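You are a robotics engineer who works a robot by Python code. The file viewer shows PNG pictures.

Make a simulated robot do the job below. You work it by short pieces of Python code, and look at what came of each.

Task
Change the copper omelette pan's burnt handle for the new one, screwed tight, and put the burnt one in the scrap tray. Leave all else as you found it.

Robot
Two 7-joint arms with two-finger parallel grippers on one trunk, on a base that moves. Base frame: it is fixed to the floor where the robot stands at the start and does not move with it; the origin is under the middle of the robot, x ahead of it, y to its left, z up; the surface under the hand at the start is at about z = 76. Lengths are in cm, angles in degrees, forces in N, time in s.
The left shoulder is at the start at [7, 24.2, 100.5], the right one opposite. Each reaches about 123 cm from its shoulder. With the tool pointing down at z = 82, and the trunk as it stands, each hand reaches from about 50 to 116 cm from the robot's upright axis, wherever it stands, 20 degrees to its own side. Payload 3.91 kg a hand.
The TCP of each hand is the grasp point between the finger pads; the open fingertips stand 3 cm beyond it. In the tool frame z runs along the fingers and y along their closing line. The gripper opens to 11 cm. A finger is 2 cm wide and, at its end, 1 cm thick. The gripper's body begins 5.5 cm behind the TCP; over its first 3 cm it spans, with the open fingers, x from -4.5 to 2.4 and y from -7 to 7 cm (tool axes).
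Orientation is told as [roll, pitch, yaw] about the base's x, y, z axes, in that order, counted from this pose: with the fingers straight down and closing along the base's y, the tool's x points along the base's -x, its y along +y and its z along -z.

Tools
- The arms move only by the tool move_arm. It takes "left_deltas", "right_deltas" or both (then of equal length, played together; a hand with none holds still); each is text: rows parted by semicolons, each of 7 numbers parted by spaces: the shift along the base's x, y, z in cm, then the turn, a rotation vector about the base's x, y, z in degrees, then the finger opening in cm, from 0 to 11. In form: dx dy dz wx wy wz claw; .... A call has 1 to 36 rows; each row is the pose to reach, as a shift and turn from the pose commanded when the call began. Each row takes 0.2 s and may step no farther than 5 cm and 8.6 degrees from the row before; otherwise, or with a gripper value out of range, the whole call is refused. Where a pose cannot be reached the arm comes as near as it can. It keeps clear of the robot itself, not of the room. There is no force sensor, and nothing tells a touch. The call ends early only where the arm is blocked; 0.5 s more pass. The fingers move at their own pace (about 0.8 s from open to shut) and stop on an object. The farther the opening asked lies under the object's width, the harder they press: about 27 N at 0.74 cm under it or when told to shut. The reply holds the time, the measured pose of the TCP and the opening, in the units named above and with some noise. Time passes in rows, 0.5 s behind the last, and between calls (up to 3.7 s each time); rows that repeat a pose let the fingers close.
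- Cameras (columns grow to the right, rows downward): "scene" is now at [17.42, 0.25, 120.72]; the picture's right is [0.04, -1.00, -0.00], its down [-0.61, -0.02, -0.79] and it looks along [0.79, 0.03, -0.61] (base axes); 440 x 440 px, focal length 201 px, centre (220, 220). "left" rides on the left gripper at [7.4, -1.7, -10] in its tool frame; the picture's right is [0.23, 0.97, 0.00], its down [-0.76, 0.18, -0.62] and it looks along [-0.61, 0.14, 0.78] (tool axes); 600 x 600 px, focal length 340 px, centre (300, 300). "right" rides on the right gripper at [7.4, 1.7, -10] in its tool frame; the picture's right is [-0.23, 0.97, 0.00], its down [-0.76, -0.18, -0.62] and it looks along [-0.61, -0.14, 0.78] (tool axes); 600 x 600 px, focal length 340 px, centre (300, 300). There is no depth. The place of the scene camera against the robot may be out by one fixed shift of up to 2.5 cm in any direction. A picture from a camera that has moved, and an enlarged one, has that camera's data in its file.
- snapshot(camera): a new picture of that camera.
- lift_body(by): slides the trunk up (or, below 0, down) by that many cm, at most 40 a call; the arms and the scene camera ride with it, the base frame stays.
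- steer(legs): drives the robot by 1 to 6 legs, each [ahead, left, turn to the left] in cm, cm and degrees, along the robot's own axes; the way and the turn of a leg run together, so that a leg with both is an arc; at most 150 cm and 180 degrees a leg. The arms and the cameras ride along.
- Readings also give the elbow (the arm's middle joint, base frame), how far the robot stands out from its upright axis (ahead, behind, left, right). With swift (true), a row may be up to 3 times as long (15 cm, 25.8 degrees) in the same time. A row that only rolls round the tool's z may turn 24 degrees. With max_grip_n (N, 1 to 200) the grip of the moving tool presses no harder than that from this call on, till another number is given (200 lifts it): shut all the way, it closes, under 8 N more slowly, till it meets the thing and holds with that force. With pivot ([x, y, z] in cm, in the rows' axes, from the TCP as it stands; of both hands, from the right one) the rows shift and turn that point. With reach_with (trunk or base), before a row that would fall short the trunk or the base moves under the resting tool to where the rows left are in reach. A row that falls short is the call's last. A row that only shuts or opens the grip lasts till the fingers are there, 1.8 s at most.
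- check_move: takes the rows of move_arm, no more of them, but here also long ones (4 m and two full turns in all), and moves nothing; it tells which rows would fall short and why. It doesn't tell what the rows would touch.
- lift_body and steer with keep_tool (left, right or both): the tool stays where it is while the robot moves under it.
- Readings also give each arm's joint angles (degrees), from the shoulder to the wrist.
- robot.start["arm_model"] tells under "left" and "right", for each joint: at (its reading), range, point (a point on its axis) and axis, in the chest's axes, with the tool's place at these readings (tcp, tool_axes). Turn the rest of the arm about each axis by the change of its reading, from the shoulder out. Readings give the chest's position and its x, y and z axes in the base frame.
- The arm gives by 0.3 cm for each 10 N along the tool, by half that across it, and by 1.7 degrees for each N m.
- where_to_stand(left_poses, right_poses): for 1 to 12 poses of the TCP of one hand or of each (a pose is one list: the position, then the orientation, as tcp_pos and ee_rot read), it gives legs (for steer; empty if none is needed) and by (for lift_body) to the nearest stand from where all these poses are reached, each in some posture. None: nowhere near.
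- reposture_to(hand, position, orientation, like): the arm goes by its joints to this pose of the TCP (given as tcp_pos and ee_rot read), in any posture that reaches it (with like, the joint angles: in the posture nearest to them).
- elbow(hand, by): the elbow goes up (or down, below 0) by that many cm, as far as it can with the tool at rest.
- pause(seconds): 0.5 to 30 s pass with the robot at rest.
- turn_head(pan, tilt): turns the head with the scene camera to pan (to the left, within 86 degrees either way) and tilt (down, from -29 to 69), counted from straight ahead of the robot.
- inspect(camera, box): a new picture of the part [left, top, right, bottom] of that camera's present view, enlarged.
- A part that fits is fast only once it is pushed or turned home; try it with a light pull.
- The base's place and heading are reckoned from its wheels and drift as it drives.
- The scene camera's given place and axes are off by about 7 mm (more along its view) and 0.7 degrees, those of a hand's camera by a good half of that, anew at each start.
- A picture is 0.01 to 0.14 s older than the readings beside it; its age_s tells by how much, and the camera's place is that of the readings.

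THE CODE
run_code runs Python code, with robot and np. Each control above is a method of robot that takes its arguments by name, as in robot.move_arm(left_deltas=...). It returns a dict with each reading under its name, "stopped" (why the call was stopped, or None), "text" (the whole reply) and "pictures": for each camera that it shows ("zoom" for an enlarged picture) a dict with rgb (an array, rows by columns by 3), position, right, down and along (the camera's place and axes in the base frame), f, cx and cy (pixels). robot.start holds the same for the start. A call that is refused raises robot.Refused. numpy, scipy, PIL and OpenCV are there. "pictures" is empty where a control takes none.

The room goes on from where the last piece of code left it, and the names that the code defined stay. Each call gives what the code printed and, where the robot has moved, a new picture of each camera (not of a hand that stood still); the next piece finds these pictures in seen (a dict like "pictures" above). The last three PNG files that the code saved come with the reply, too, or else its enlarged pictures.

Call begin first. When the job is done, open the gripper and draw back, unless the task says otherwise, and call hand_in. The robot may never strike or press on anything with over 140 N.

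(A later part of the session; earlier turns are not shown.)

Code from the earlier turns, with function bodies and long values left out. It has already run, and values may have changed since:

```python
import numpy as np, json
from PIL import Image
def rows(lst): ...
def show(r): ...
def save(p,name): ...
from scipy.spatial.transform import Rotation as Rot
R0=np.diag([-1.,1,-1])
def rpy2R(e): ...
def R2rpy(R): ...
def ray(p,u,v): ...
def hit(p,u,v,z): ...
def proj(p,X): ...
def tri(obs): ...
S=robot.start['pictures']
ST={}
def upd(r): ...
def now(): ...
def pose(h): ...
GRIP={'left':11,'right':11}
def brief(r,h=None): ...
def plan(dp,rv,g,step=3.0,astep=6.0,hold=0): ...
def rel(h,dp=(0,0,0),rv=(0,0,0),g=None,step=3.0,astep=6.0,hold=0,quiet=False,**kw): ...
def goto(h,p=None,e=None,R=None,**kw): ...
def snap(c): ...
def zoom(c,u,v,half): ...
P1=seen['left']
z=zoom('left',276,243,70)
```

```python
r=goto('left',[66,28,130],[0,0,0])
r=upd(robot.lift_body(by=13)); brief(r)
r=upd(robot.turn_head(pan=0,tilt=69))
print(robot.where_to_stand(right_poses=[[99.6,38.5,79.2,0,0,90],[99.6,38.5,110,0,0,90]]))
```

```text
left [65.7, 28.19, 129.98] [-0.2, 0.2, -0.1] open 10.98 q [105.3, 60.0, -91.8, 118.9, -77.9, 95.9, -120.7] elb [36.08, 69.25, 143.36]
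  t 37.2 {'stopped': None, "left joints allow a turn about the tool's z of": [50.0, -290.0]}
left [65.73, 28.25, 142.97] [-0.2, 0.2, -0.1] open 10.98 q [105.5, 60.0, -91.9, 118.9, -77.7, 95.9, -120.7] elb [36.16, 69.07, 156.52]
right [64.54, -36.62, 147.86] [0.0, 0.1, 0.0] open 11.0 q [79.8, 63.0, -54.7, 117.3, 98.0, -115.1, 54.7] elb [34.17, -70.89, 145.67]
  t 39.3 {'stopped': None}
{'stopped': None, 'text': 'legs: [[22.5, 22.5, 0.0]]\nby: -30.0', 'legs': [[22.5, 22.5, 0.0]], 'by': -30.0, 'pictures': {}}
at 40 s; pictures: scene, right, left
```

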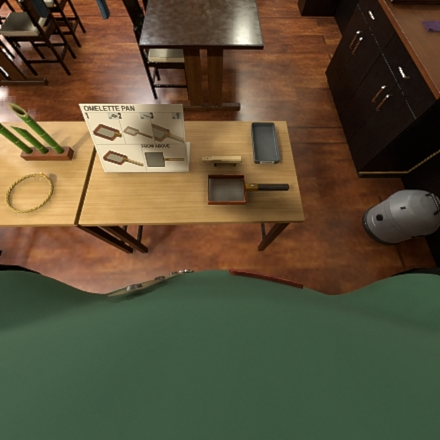

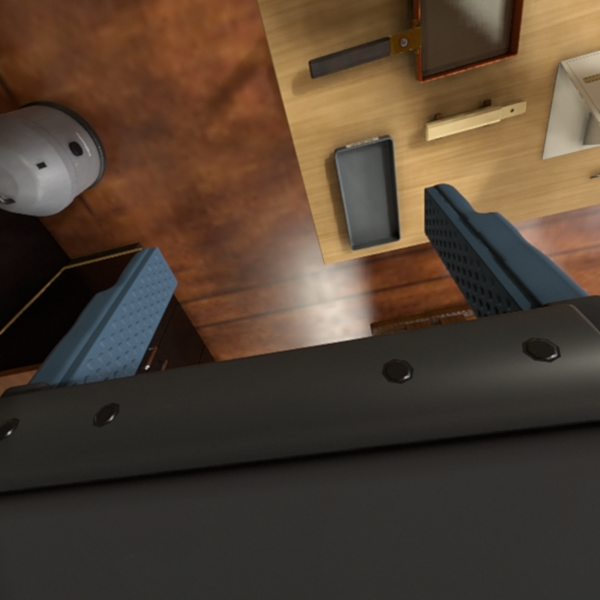

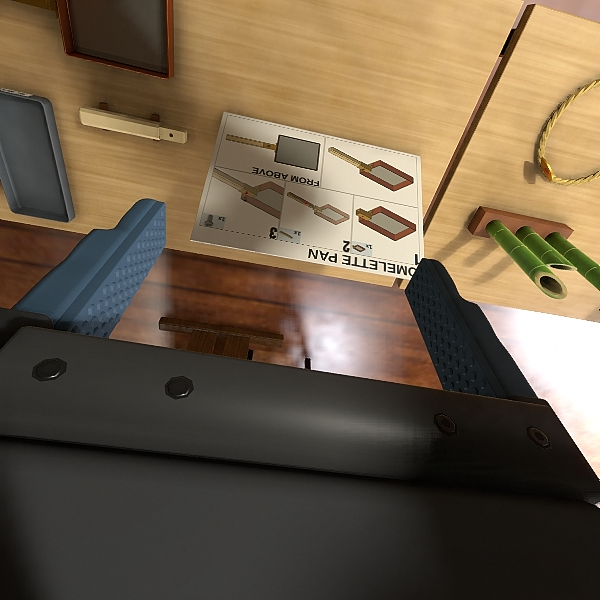

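```python
r=upd(robot.steer(legs=[[0,42,0],[14,0,0]])); brief(r); print(r['robot x, y, heading'],r['stands out'],r['chest position'])
r=upd(robot.turn_head(pan=0,tilt=50))
```

```text
left [78.95, 70.53, 143.06] [-0.3, 0.1, 0.2] open 10.98 q [105.6, 60.1, -91.9, 119.1, -77.7, 96.0, -120.6] elb [49.25, 111.22, 155.88]
right [78.04, 5.53, 148.05] [0.0, 0.0, 0.3] open 11.0 q [79.9, 63.1, -54.6, 117.6, 98.2, -115.1, 54.8] elb [48.03, -29.24, 145.76]
  t 45.2 {'stopped': None}
[13.68, 41.62, 0.6] [71.3, 27.0, 77.5, 80.7] [14.75, 41.66, 148.22]
at 46 s; pictures: scene, right, left
```

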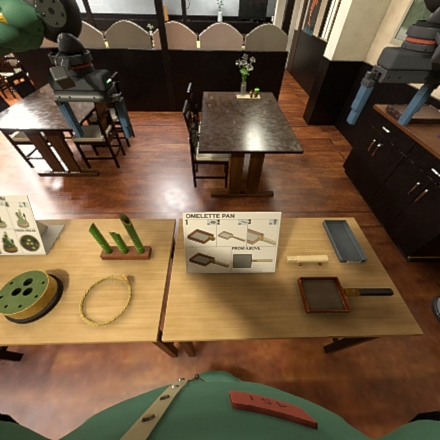

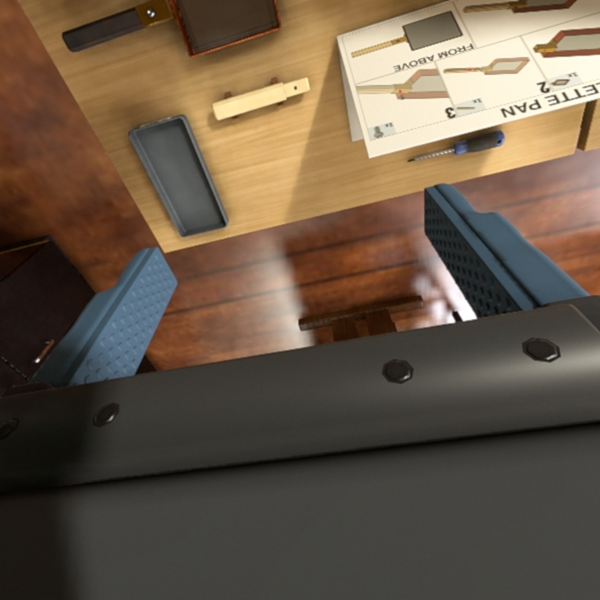

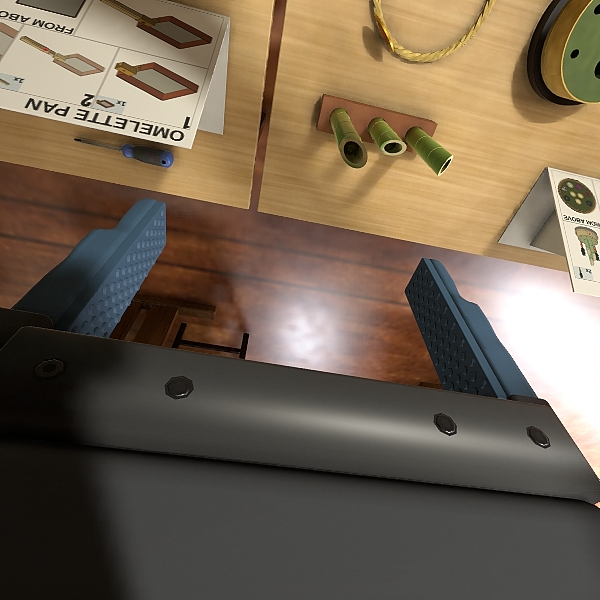

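```python
P2r=seen['right'];P2l=seen['left']
print('tip',tri([(P2r,408,161),(P2l,75,139.5)]))
print('butt',tri([(P2r,504,137.5),(P2l,173,160)]))
print('card top R',tri([(P2r,369,158),(seen['scene'],281,212.5)]))
print('card top L',tri([(P2l,191,148),(seen['scene'],183.5,212.5)]))
r=goto('right',[100,37,122],[0,0,90])
```

```text
tip (array([99.882, 26.424, 75.944]), [array([0.1, 1.4]), array([-0. , -1.6])])
butt (array([98.975, 46.904, 77.095]), [array([0. , 1.3]), array([ 0.1, -1.3])])
card top R (array([89.731, 14.833, 98.979]), [array([1. , 0.7]), array([0.3, 0.3])])
card top L (array([ 87.362,  57.184, 102.329]), [array([ 4.5, -2.9]), array([ 1.3, -1.2])])
right [99.98, 37.18, 122.22] [0.0, -0.2, 89.9] open 11.0 q [78.9, 27.7, -80.3, 87.6, 79.7, -93.5, -31.0] elb [69.39, -3.97, 139.37]
  t 50.7 {'stopped': None, "right joints allow a turn about the tool's z of": [210.0, -140.0]}
at 51 s; pictures: scene, right, left
```

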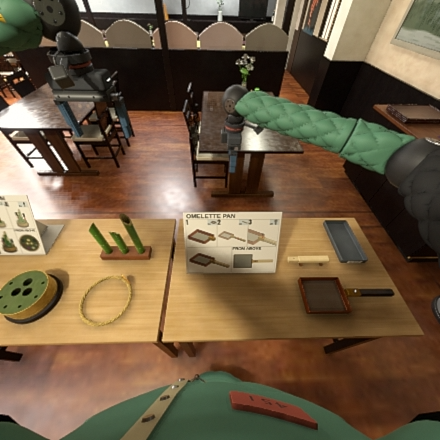

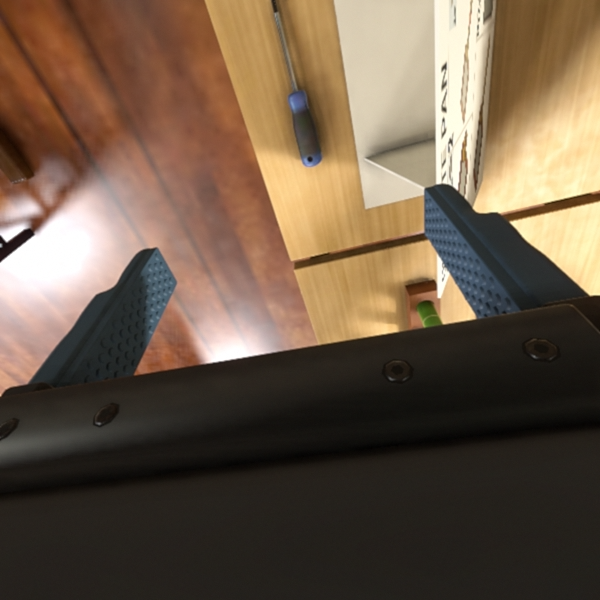

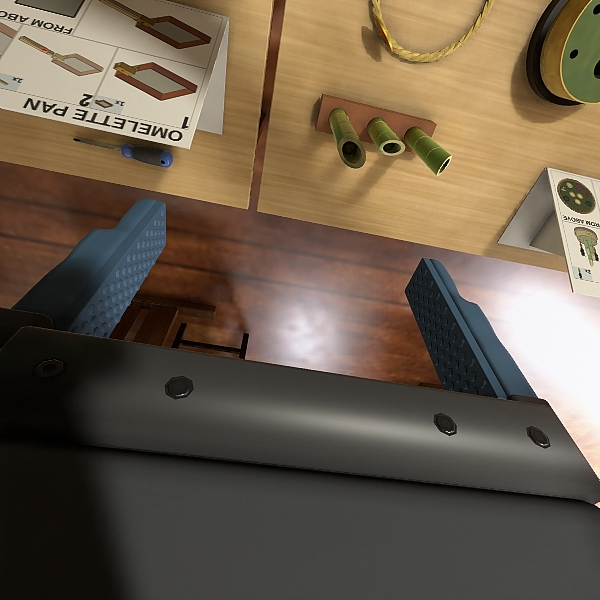

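```python
P3=seen['right']
r=upd(robot.steer(legs=[[0,0,30]],keep_tool='right')); brief(r); print(r['robot x, y, heading'],r['stands out'],r['chest position'])
r=upd(robot.turn_head(pan=-30,tilt=45))
r=upd(robot.elbow(hand='right',by=30)); brief(r,'right')
```

```text
left [56.3, 99.19, 143.01] [-0.2, 0.1, 30.0] open 10.98 q [105.0, 60.1, -91.3, 119.0, -77.9, 96.2, -120.6] elb [9.98, 119.64, 155.96]
right [99.79, 36.55, 122.2] [0.3, -0.3, 89.8] open 11.0 q [73.3, 70.1, -76.6, 106.4, 83.9, -88.8, -23.9] elb [75.26, -7.79, 143.19]
  t 55.4 {'stopped': None}
[13.53, 41.8, 30.3] [78.6, 27.0, 77.4, 82.7] [14.71, 42.28, 148.28]
right [99.79, 36.6, 122.22] [0.2, -0.3, 89.8] open 11.0 q [128.3, 60.0, -147.5, 106.5, 102.2, -62.9, -25.3] elb [76.23, -2.75, 163.74]
  t 60.0 {'stopped': None, 'right hand out of reach, approached as far as the arm can': 'row 1'}
at 60 s; pictures: scene, right, left
```

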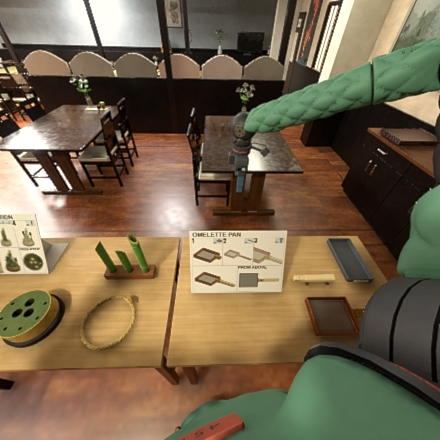

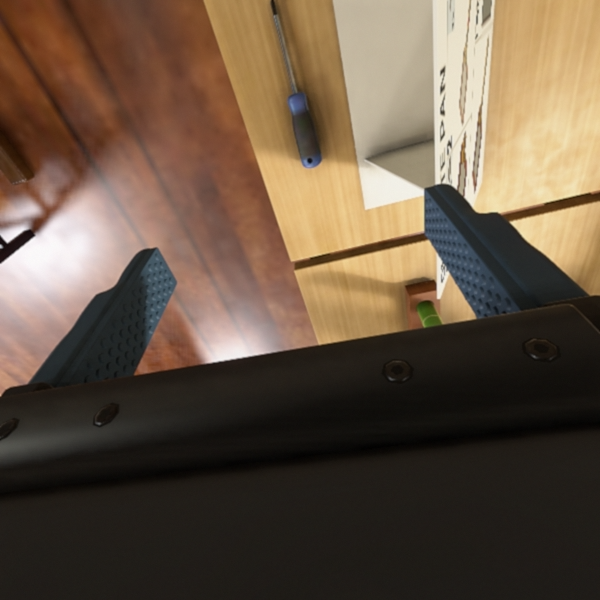

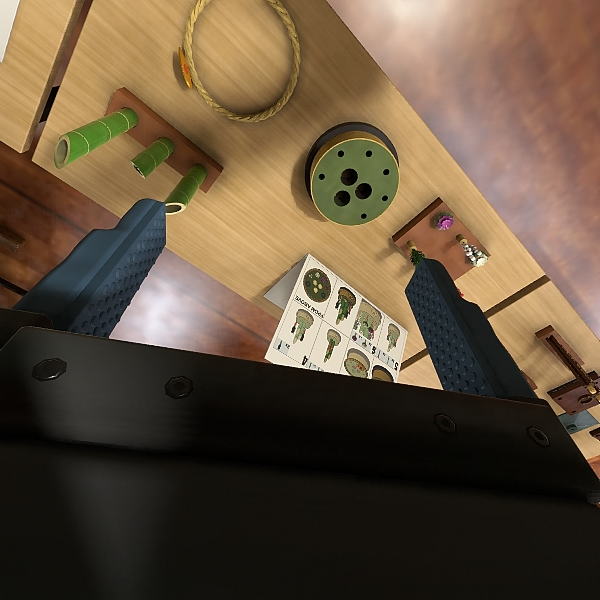

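```python
P4=seen['right']
def cardclear(h='right'):
    p,R=pose(h); w=p-19*R[:,2]; e=np.array(ST[h+'_elbow'])
    A=np.linspace(w,e,60);B=np.linspace([89,14.5,102],[88,57.5,102],60)
    return np.linalg.norm(A[:,None]-B[None],axis=2).min()
r=goto('right',[100,36.5,106],[0,0,92],g=7);print(cardclear())
P5=snap('right')
r=goto('right',[100,36.5,92],[0,0,92],g=7);print(cardclear())
P6=snap('right')
save(P5,'a.png')
```

```text
right [100.06, 36.57, 105.91] [-0.1, 0.0, 91.6] open 7.0 q [95.5, 64.3, -122.0, 101.3, 86.4, -62.6, -24.2] elb [78.43, -3.68, 148.61]
  t 62.3 {'stopped': None, "right joints allow a turn about the tool's z of": [190.0, -140.0]}
25.65097297978043
right [100.07, 36.67, 92.07] [0.3, 0.2, 92.2] open 7.0 q [83.5, 58.2, -122.6, 92.3, 83.6, -51.9, -24.6] elb [80.87, 1.25, 142.73]
  t 63.8 {'stopped': None, "right joints allow a turn about the tool's z of": [200.0, -140.0]}
14.788940020367093
at 64 s; pictures: scene, right, a.png
```

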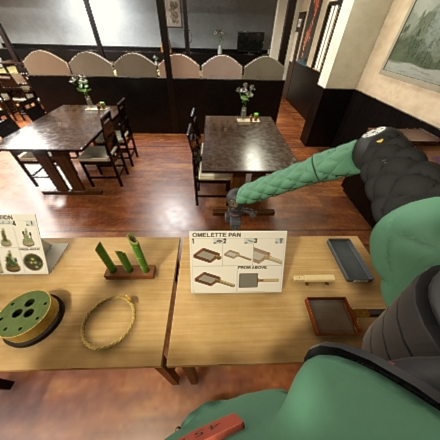

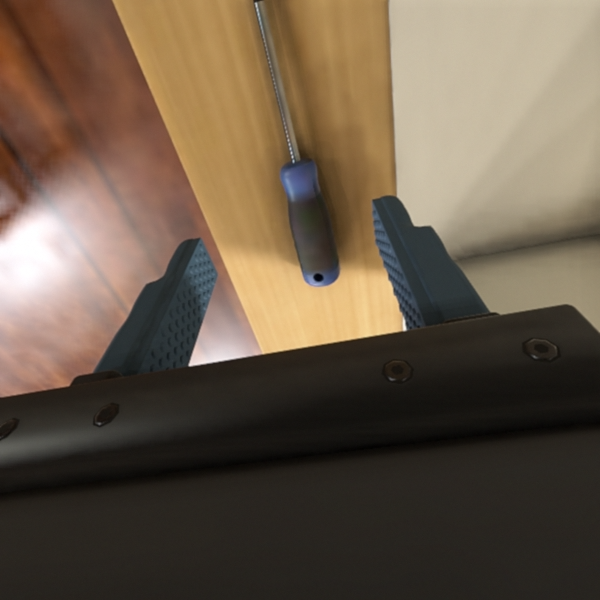

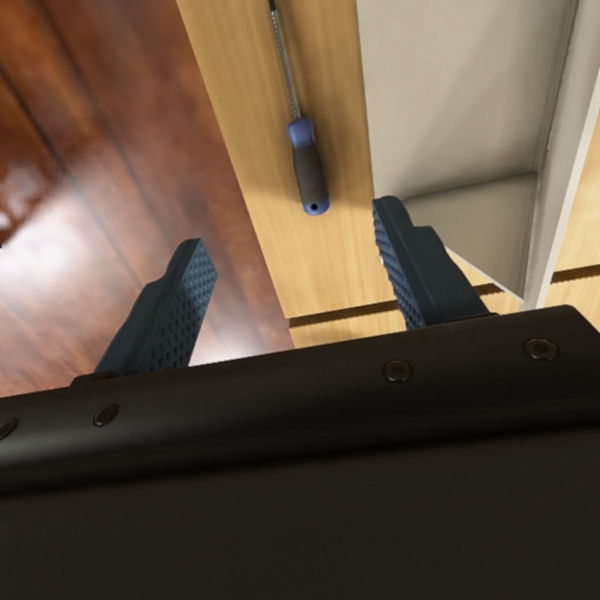

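```python
print('hole',tri([(P4,310.5,160.5),(P5,314,206.5),(P6,318.5,277)]))
print('neck',tri([(P4,295,93),(P5,298,119),(P6,296,162)]))
print('black',tri([(P4,276,13),(P5,273,10),(P6,257,1)]))
print('table gap corner',tri([(P4,292,262),(P5,286,318)]))
z=zoom('right',308,220,75)
print(hit(P6,296,162,77.4),hit(P6,322,286,77.6),hit(P6,257,1,77.2))
```

```text
hole (array([100.123,  44.633,  79.627]), [array([ 0.1, -0. ]), array([0.1, 0.1]), array([-0.3, -0. ])])
neck (array([100.222,  35.773,  78.781]), [array([ 0.8, -0.1]), array([-0.6,  0.2]), array([-0.6, -0. ])])
black (array([100.779,  27.178,  75.276]), [array([-0.2,  1.3]), array([-0.4, -0.2]), array([ 1.1, -2.5])])
table gap corner (array([107.907,  63.78 ,  75.608]), [array([0.1, 0. ]), array([-0.1, -0. ])])
[100.273  36.175  77.4  ] [100.075  47.061  77.6  ] [100.719  27.403  77.2  ]
at 64 s; pictures: 062_zoom.png
```

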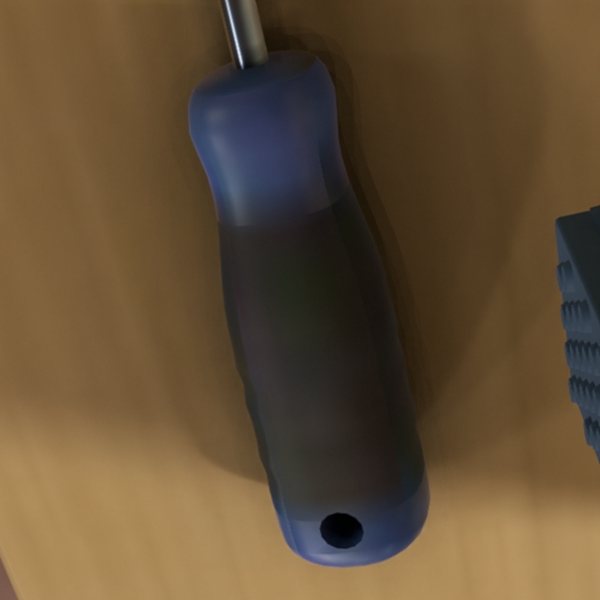

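```python
r=goto('right',[100.2,39.4,83],[0,0,92],g=6.5);print(cardclear())
P7=snap('right');save(P7,'a.png')
r=goto('right',[100.2,39.4,79.5],[0,0,92],step=1);print(cardclear())
```

```text
right [100.06, 39.14, 83.29] [-0.1, 0.1, 92.2] open 6.49 q [75.6, 51.3, -121.8, 83.5, 83.2, -46.1, -24.3] elb [82.12, 7.05, 137.65]
  t 65.5 {'stopped': None, "right joints allow a turn about the tool's z of": [200.0, -140.0]}
10.400337807581682
right [100.19, 39.39, 79.32] [0.0, -0.4, 91.7] open 6.49 q [73.1, 48.9, -122.1, 79.6, 84.6, -43.4, -25.2] elb [82.3, 8.59, 135.12]
  t 66.9 {'stopped': None, "right joints allow a turn about the tool's z of": [200.0, -140.0]}
8.84392732448013
at 67 s; pictures: scene, right, a.png
```

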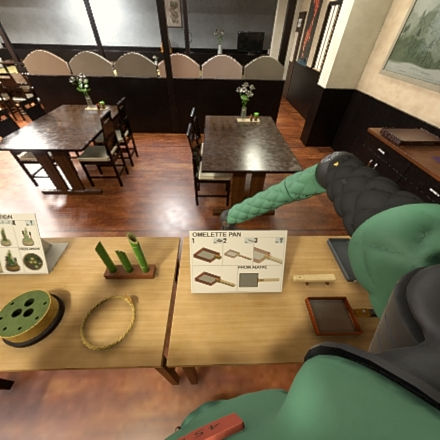

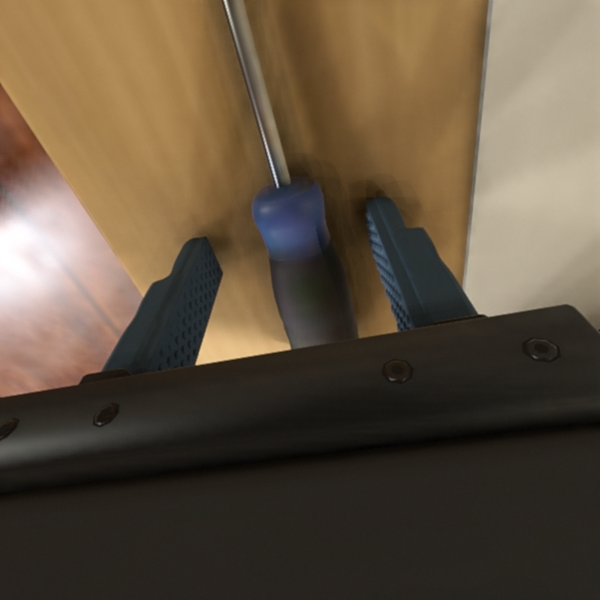

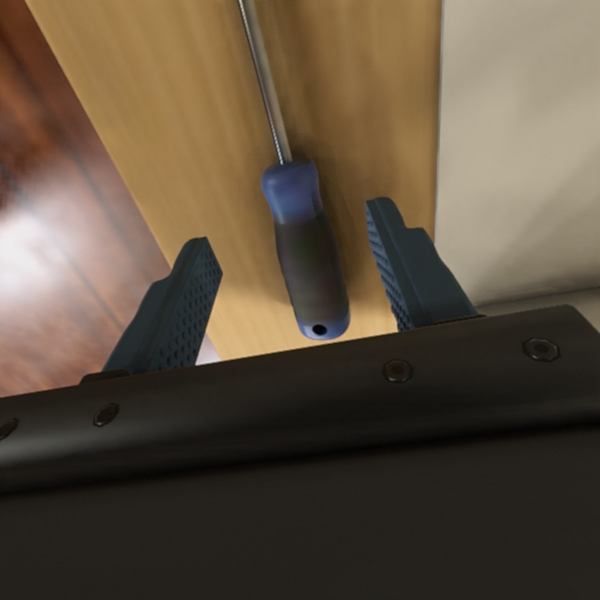

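```python
SD_PICK=dict(p=ST['right_tcp_pos'],e=ST['right_ee_rot'],q=ST['right_joint angles'],base=ST['robot x, y, heading'])
r=rel('right',g=0,hold=3)
P8=snap('right');save(P8,'a.png')
r=rel('right',[0,0,5],step=1)
```

```text
right [100.17, 39.41, 79.35] [-0.4, -0.4, 91.7] open 2.92 q [73.1, 49.0, -122.2, 79.8, 84.0, -43.2, -24.6] elb [82.11, 8.42, 135.0]
  t 68.2 {'stopped': None, "right joints allow a turn about the tool's z of": [200.0, -140.0]}
right [99.98, 39.34, 84.29] [-0.4, -0.5, 91.7] open 2.92 q [76.7, 51.9, -121.9, 84.8, 83.0, -46.3, -23.3] elb [82.3, 6.31, 138.33]
  t 69.8 {'stopped': None, "right joints allow a turn about the tool's z of": [200.0, -140.0]}
at 70 s; pictures: scene, right, a.png
```

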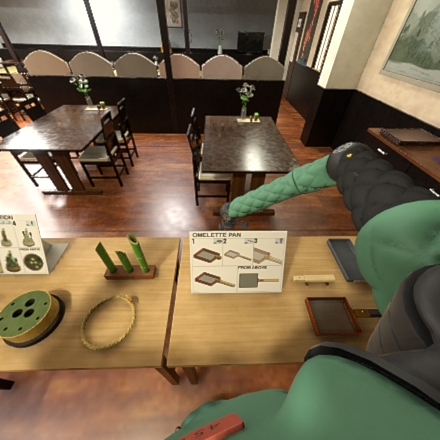

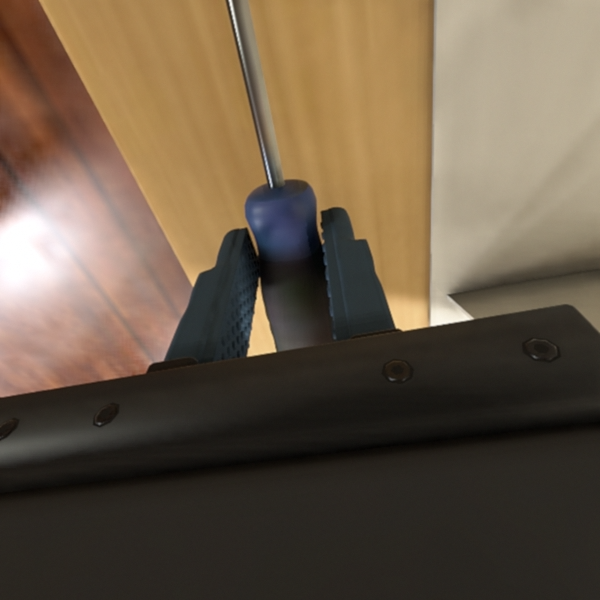

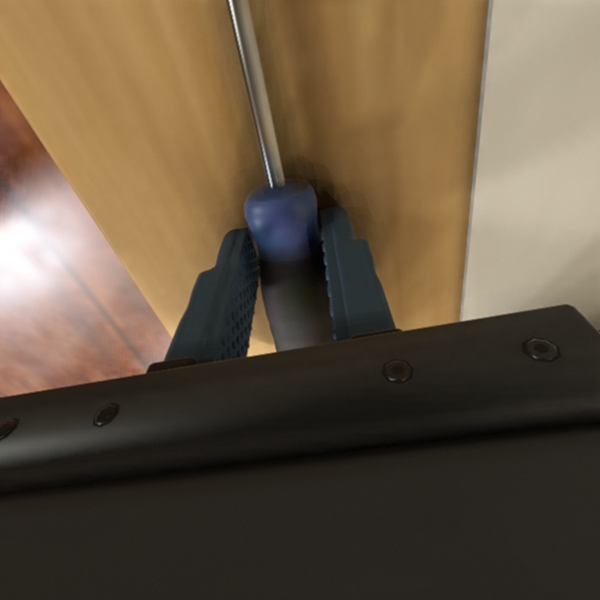

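```python
r=goto('right',[100,37,122],[0,0,92],step=2.5)
r=upd(robot.steer(legs=[[0,0,-30.3]],keep_tool='right')); brief(r); print(r['robot x, y, heading'])
r=goto('right',[85,15,125],[0,0,90],step=2.5)
r=upd(robot.turn_head(pan=0,tilt=45))
```

```text
right [100.09, 37.22, 121.94] [0.1, 0.2, 92.2] open 2.92 q [105.1, 67.9, -116.3, 106.1, 91.7, -76.6, -25.3] elb [76.4, -6.5, 152.78]
  t 74.0 {'stopped': None, "right joints allow a turn about the tool's z of": [190.0, -140.0]}
left [79.4, 69.84, 142.95] [-0.3, 0.2, -0.5] open 10.98 q [104.6, 60.2, -91.1, 119.6, -78.2, 96.1, -120.2] elb [50.45, 110.85, 156.33]
right [100.01, 37.09, 122.04] [0.2, 0.4, 91.9] open 2.92 q [97.4, 25.3, -108.5, 86.8, 97.2, -75.3, -32.6] elb [70.86, -2.5, 154.18]
  t 78.8 {'stopped': None}
[13.66, 41.79, -0.3]
right [84.99, 14.94, 124.88] [0.1, 0.1, 89.9] open 2.92 q [103.2, 53.7, -111.5, 113.4, 92.7, -76.9, -32.2] elb [54.85, -24.19, 155.53]
  t 82.2 {'stopped': None, "right joints allow a turn about the tool's z of": [200.0, -130.0]}
at 84 s; pictures: scene, right, left
```

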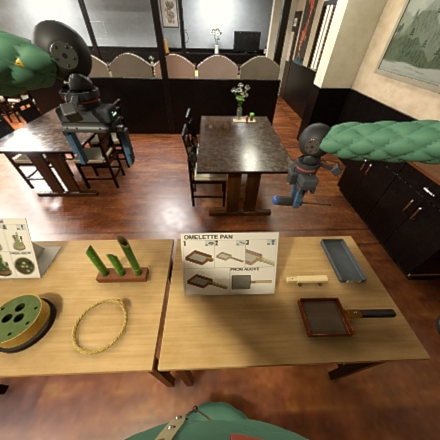

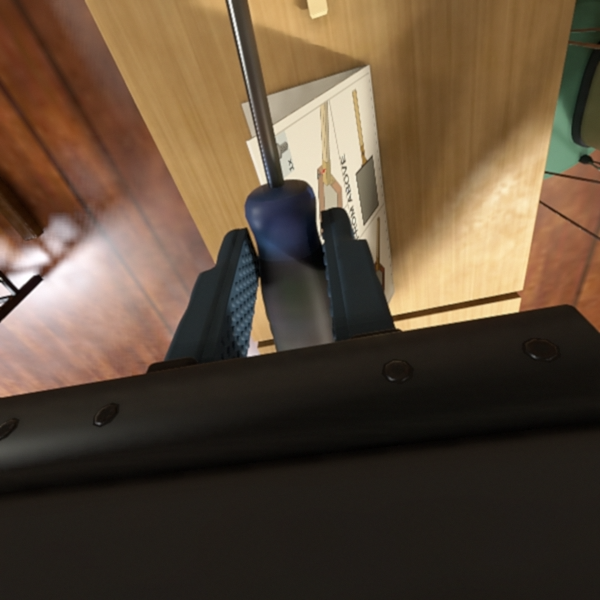

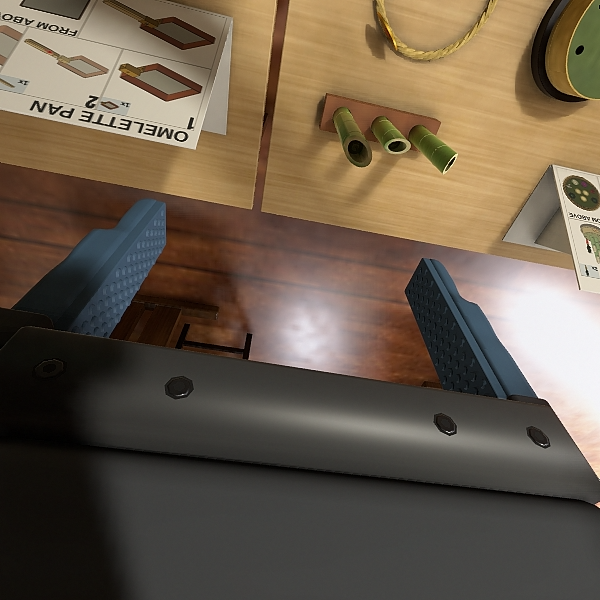

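```python
r=upd(robot.steer(legs=[[-14,0,0],[0,-48,0]])); brief(r); print(r['robot x, y, heading'],r['stands out'])
r=goto('right',[62,-12,122],[0,0,90],step=2.5)
r=rel('right',rv=[45,0,0])
r=upd(robot.turn_head(pan=0,tilt=45))
```

```text
left [64.88, 23.17, 142.98] [-0.3, 0.3, -0.1] open 10.98 q [104.4, 60.2, -91.2, 119.3, -78.3, 96.0, -120.5] elb [35.36, 63.79, 156.5]
right [70.66, -31.8, 124.91] [-0.2, 0.1, 90.3] open 2.92 q [104.0, 53.6, -112.4, 113.5, 92.7, -76.2, -32.2] elb [40.54, -70.85, 155.97]
  t 88.0 {'stopped': None}
[-0.63, -5.57, -0.2] [77.6, 27.0, 77.8, 74.7]
right [62.02, -11.81, 122.05] [-0.2, 0.1, 90.3] open 2.92 q [100.6, 36.7, -110.7, 121.2, 89.3, -73.3, -7.1] elb [51.04, -59.15, 156.19]
  t 90.8 {'stopped': None, "right joints allow a turn about the tool's z of": [180.0, -160.0]}
right [61.94, -12.1, 121.95] [0.0, -45.1, 90.1] open 2.92 q [83.2, 53.3, -98.2, 122.9, 100.1, -39.1, -30.8] elb [41.46, -70.8, 144.75]
  t 93.5 {'stopped': None, "right joints allow a turn about the tool's z of": [250.0, -140.0]}
at 95 s; pictures: scene, right, left
```

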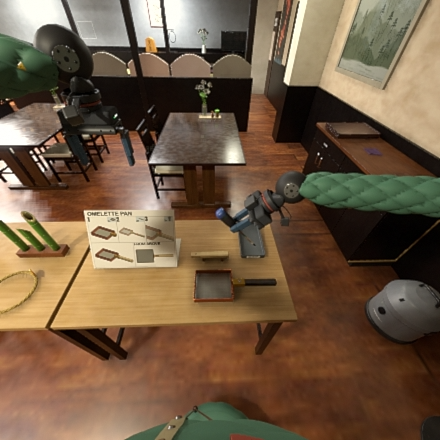

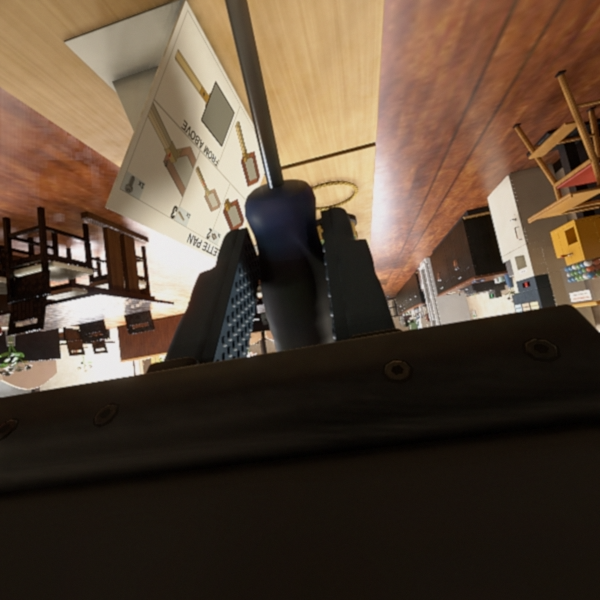

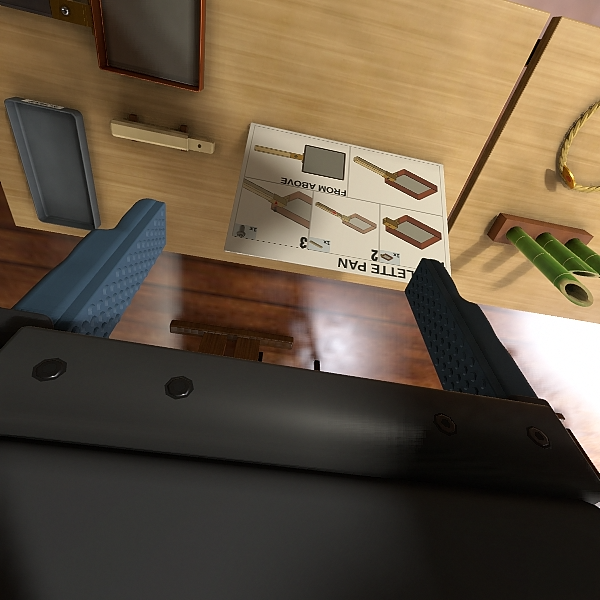

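```python
pr,Rr=pose('right')
axis=Rr[:,0]  # butt -> tip
butt=pr+Rr@np.array([-6.9,0,1.6])
print(axis,butt)
r=goto('left',butt-axis*16,[-45,0,0],g=6)
PA=snap('left');save(PA,'a.png')
r=goto('left',butt-axis*7,[-45,0,0],g=6,step=1.5)
PB=snap('left')
zs=zoom('scene',232,212,37)
save(zs,'b.png')
```

```text
[ 0.001 -0.706 -0.708] [ 61.942  -6.096 125.708]
left [61.91, 4.98, 137.08] [-45.0, 0.0, -0.1] open 6.02 q [87.2, 58.1, -83.7, 125.4, -69.4, 52.9, -118.9] elb [37.93, 62.77, 147.93]
  t 97.2 {'stopped': None, "left joints allow a turn about the tool's z of": [50.0, -340.0]}
left [62.02, -1.22, 130.73] [-45.0, -0.1, -0.1] open 6.02 q [83.1, 51.5, -87.5, 124.6, -79.4, 47.3, -113.3] elb [42.5, 58.87, 145.06]
  t 99.4 {'stopped': None, "left joints allow a turn about the tool's z of": [60.0, -350.0]}
at 99 s; pictures: scene, left, a.png, b.png
```

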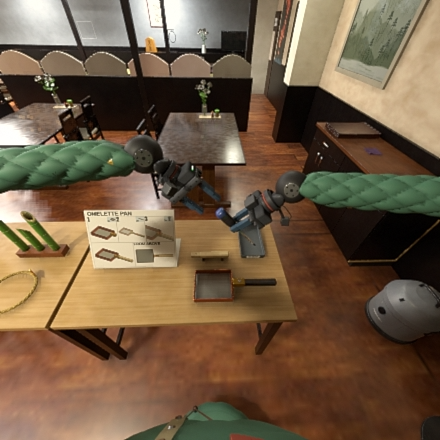

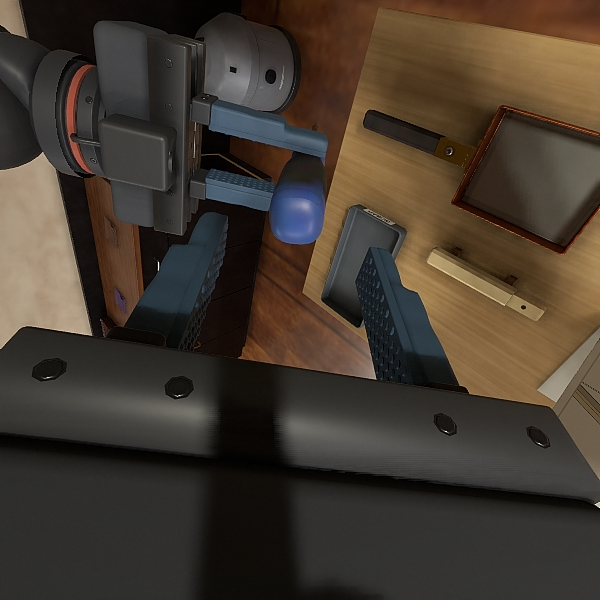

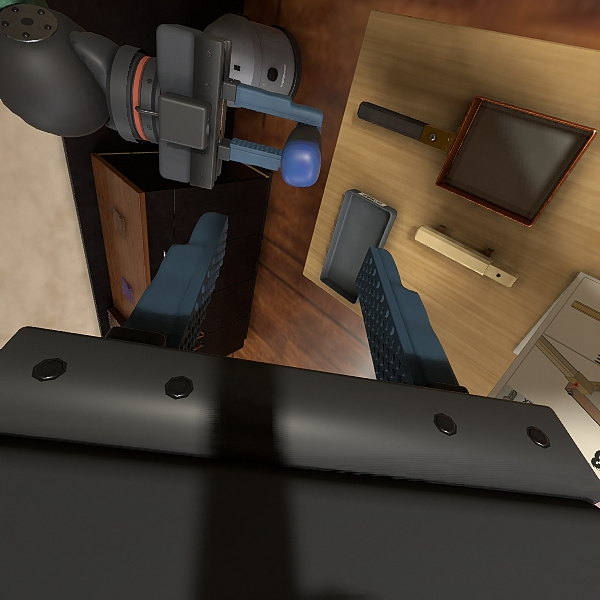

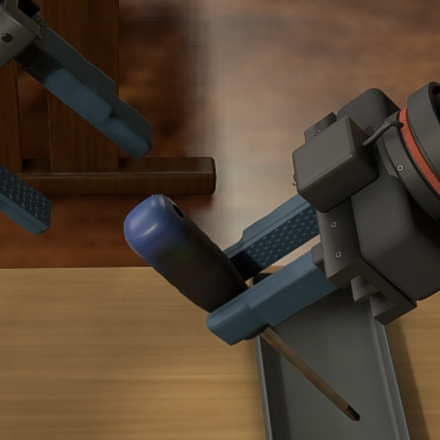

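```python
def toolcam(p,h):
    t,R=pose(h);q=dict(p);q['position']=R.T@(p['position']-t)
    for k in('right','down','along'):q[k]=R.T@p[k]
    return q
def hitplane(p,u,v,p0,n):
    o,d=ray(p,u,v);return o+d*((np.array(p0)-o)@n)/(d@n)
pr,Rr=pose('right');pl,Rl=pose('left')
for n,(u,v) in dict(tip=(358,418),shaft0=(268,329),butt=(141,214),ftip=(215,330)).items():
    X=hitplane(zs,u,v,pr,Rr[:,1]);print(n,Rr.T@(X-pr))
X,_=tri([(PA,300,167),(PB,296,221)]);print('butt tri',Rr.T@(X-pr),Rl.T@(X-pl),_)
pc=toolcam(snap('right'),'right')
print('shaft in right',hit(pc,236,0,1.8),hit(pc,275,185,1.7))
print('fingertip corners',hit(pc,247,229,3),hit(pc,321,211,3))
z=zoom('left',296,200,60)
```

```text
tip [14.634  0.     5.441]
shaft0 [4.263 0.    3.914]
butt [-7.299  0.     2.666]
ftip [2.168 0.    6.133]
butt tri [-7.194 -0.111  1.435] [-0.083 -0.112  6.628] [array([ 0.2, -0. ]), array([-0.2, -0. ])]
shaft in right [8.326 0.262 1.8  ] [ 3.465 -0.048  1.7  ]
fingertip corners [ 1.506 -1.893  3.   ] [1.589 1.274 3.   ]
at 99 s; pictures: 088_zoom.png
```

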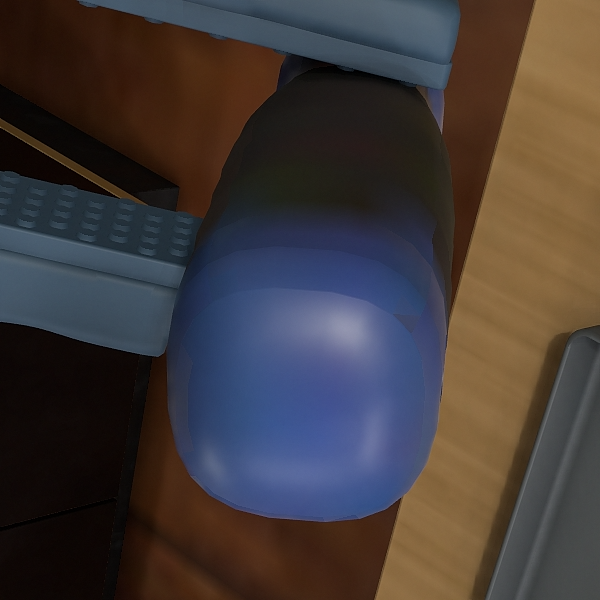

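```python
r=rel('left',-axis*6,quiet=True)
r=rel('right',[0,-33,2],quiet=True)
def view(h):
    r=robot.snapshot(camera=h); p=r['pictures'][h]
    return p
r=robot.snapshot(camera='left');print(r.keys())
NOM={}
for h in('left','right'):
    p=robot.start['pictures'][h];t=np.array(robot.start[h+'_tcp_pos']);R=rpy2R(robot.start[h+'_ee_rot'])
    NOM[h]=(R.T@(p['position']-t),R.T@np.c_[p['right'],p['down'],p['along']]);print(NOM[h])
r=goto('left',[66,-6,104],[0,0,0],g=11)
```

```text
dict_keys(['stopped', 'text', 'taken', 'pictures'])
(array([  7.5  ,  -1.732, -10.073]), array([[ 0.228, -0.761, -0.608],
       [ 0.974,  0.179,  0.141],
       [ 0.001, -0.624,  0.782]]))
(array([  7.348,   1.58 , -10.037]), array([[-0.227, -0.76 , -0.61 ],
       [ 0.974, -0.177, -0.142],
       [-0.   , -0.626,  0.78 ]]))
left [66.04, -6.03, 103.92] [-0.1, 0.0, -0.2] open 10.98 q [81.1, 27.2, -108.5, 105.9, -105.0, 70.5, -97.6] elb [55.15, 40.55, 140.98]
  t 107.3 {'stopped': None, "left joints allow a turn about the tool's z of": [70.0, -300.0]}
at 107 s; pictures: scene, right, left
```

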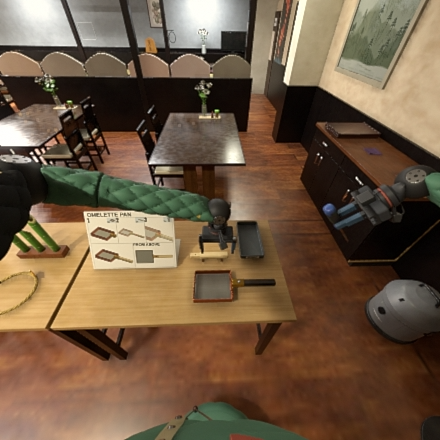

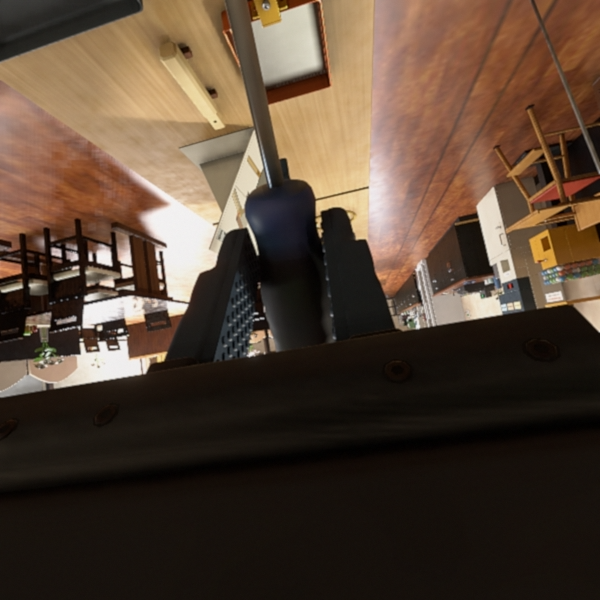

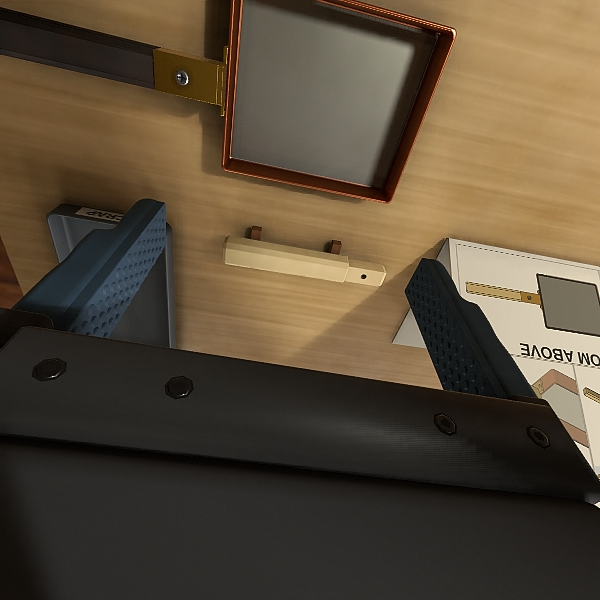

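```python
for i in range(3):
    p=snap('left');print(p['position'],p['along'],p['right'])
A=[]
for i in range(6):
    r=now();p=snap('left');A.append(r['left_tcp_pos']+r['left_ee_rot']+list(p['position'])+list(p['along']*57.3))
A=np.array(A);print(A);print(A.std(0))
```

```text
[ 58.51  -7.77 114.05] [ 0.608  0.14  -0.782] [-0.225  0.974 -0.001]
[ 58.51  -7.77 114.05] [ 0.608  0.14  -0.782] [-0.225  0.974 -0.001]
[ 58.51  -7.77 114.05] [ 0.608  0.14  -0.782] [-0.225  0.974 -0.001]
[[ 65.95   -5.89  103.87   -0.1    -0.1    -0.1    58.39   -7.71  113.96
   34.827   7.925 -44.809]
 [ 65.94   -5.88  103.88   -0.1    -0.1    -0.1    58.38   -7.69  113.97
   34.827   7.919 -44.809]
 [ 65.96   -5.89  103.88   -0.1    -0.1    -0.1    58.4    -7.71  113.97
   34.827   7.925 -44.809]
 [ 65.95   -5.89  103.88   -0.1    -0.1    -0.1    58.39   -7.7   113.97
   34.827   7.925 -44.809]
 [ 65.95   -5.89  103.88   -0.1    -0.1    -0.1    58.39   -7.7   113.97
   34.827   7.925 -44.809]
 [ 65.95   -5.89  103.88   -0.1    -0.1    -0.1    58.39   -7.7   113.97
   34.827   7.925 -44.809]]
[0.006 0.004 0.004 0.    0.    0.    0.006 0.007 0.004 0.    0.002 0.   ]
at 110 s; pictures: scene
```

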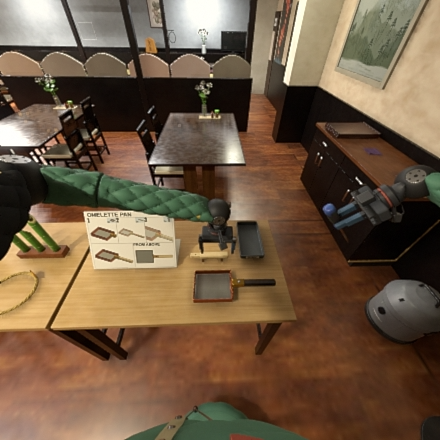

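```python
def look(h,wait=0.8):
    r=upd(robot.pause(seconds=wait));p=snap(h)
    p['tcp']=np.array(r[h+'_tcp_pos']);p['R']=rpy2R(r[h+'_ee_rot']);p['q']=r[h+'_joint angles'];p['hand']=h
    return p
def sheet(ps,name,cols=4,sz=400):
    n=len(ps);rw=(n+cols-1)//cols
    im=Image.new('RGB',(cols*sz,rw*sz))
    for i,p in enumerate(ps):
        a=p['rgb'] if isinstance(p,dict) else p
        im.paste(Image.fromarray(a).resize((sz,sz),Image.LANCZOS),((i%cols)*sz,(i//cols)*sz))
    im.save(name)
VL=[]
C=np.array([68,-9,79.])
def aimpose(C,yaw,dist,tilt=(0,0),off=(0,0)):
    R=Rot.from_euler('z',yaw,degrees=True).as_matrix()@Rot.from_euler('xy',tilt,degrees=True).as_matrix()@R0
    return C-R@np.array([off[0]-dist*0.2,off[1],dist]),R
for yaw,dist,tilt in [(0,22,(0,0)),(0,14,(0,10)),(45,20,(10,0)),(90,22,(0,0)),(90,14,(-10,10)),(135,20,(0,-10)),(180,22,(0,0)),(180,14,(10,0)),(225,20,(0,10)),(270,22,(0,0)),(270,14,(0,-10))]:
    p,R=aimpose(C,yaw,dist,tilt)
    r=goto('left',p,R=R,quiet=True)
    v=look('left');VL.append(v);print(yaw,p,v['tcp'],v['q'])
sheet(VL,'a.png')
```

```text
0 [ 63.6  -9.  101. ] [ 63.66  -9.07 101.09] [78.7, 23.9, -109.3, 105.2, -107.7, 69.9, -93.9]
0 [67.674 -9.    93.274] [67.68 -8.99 93.29] [73.1, 20.5, -108.4, 90.2, -97.6, 69.1, -107.4]
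45 [ 67.627 -14.284  98.696] [ 67.46 -14.34  98.68] [76.3, 14.8, -107.3, 90.7, -98.7, 77.8, -56.2]
90 [ 68.  -13.4 101. ] [ 68.01 -13.44 101.04] [75.4, 19.7, -103.8, 97.2, -107.4, 73.3, -8.3]
90 [65.569 -9.363 93.064] [65.64 -9.35 92.94] [68.2, 26.6, -105.8, 102.0, -126.4, 59.4, -1.9]
135 [ 73.241 -14.241  98.002] [ 73.23 -14.13  98.17] [70.2, 14.2, -97.7, 82.5, -103.7, 84.4, 26.3]
180 [ 72.4  -9.  101. ] [ 72.42  -8.98 100.72] [68.1, 23.7, -93.0, 94.1, -111.8, 79.7, 72.8]
180 [70.8   -6.569 92.787] [70.68 -6.54 93.17] [60.9, 27.8, -91.8, 93.3, -113.7, 67.6, 67.8]
225 [68.33  -8.67  99.391] [68.32 -8.79 99.18] [62.2, 23.5, -90.1, 99.8, -126.2, 88.7, 123.5]
270 [ 68.   -4.6 101. ] [ 67.94  -4.42 100.94] [54.8, 28.8, -77.8, 102.0, -121.3, 90.0, 159.8]
270 [68.    -3.811 92.301] [68.16 -3.87 92.28] [47.8, 30.1, -76.3, 97.0, -122.5, 76.4, 153.2]
at 138 s; pictures: scene, left, a.png
```

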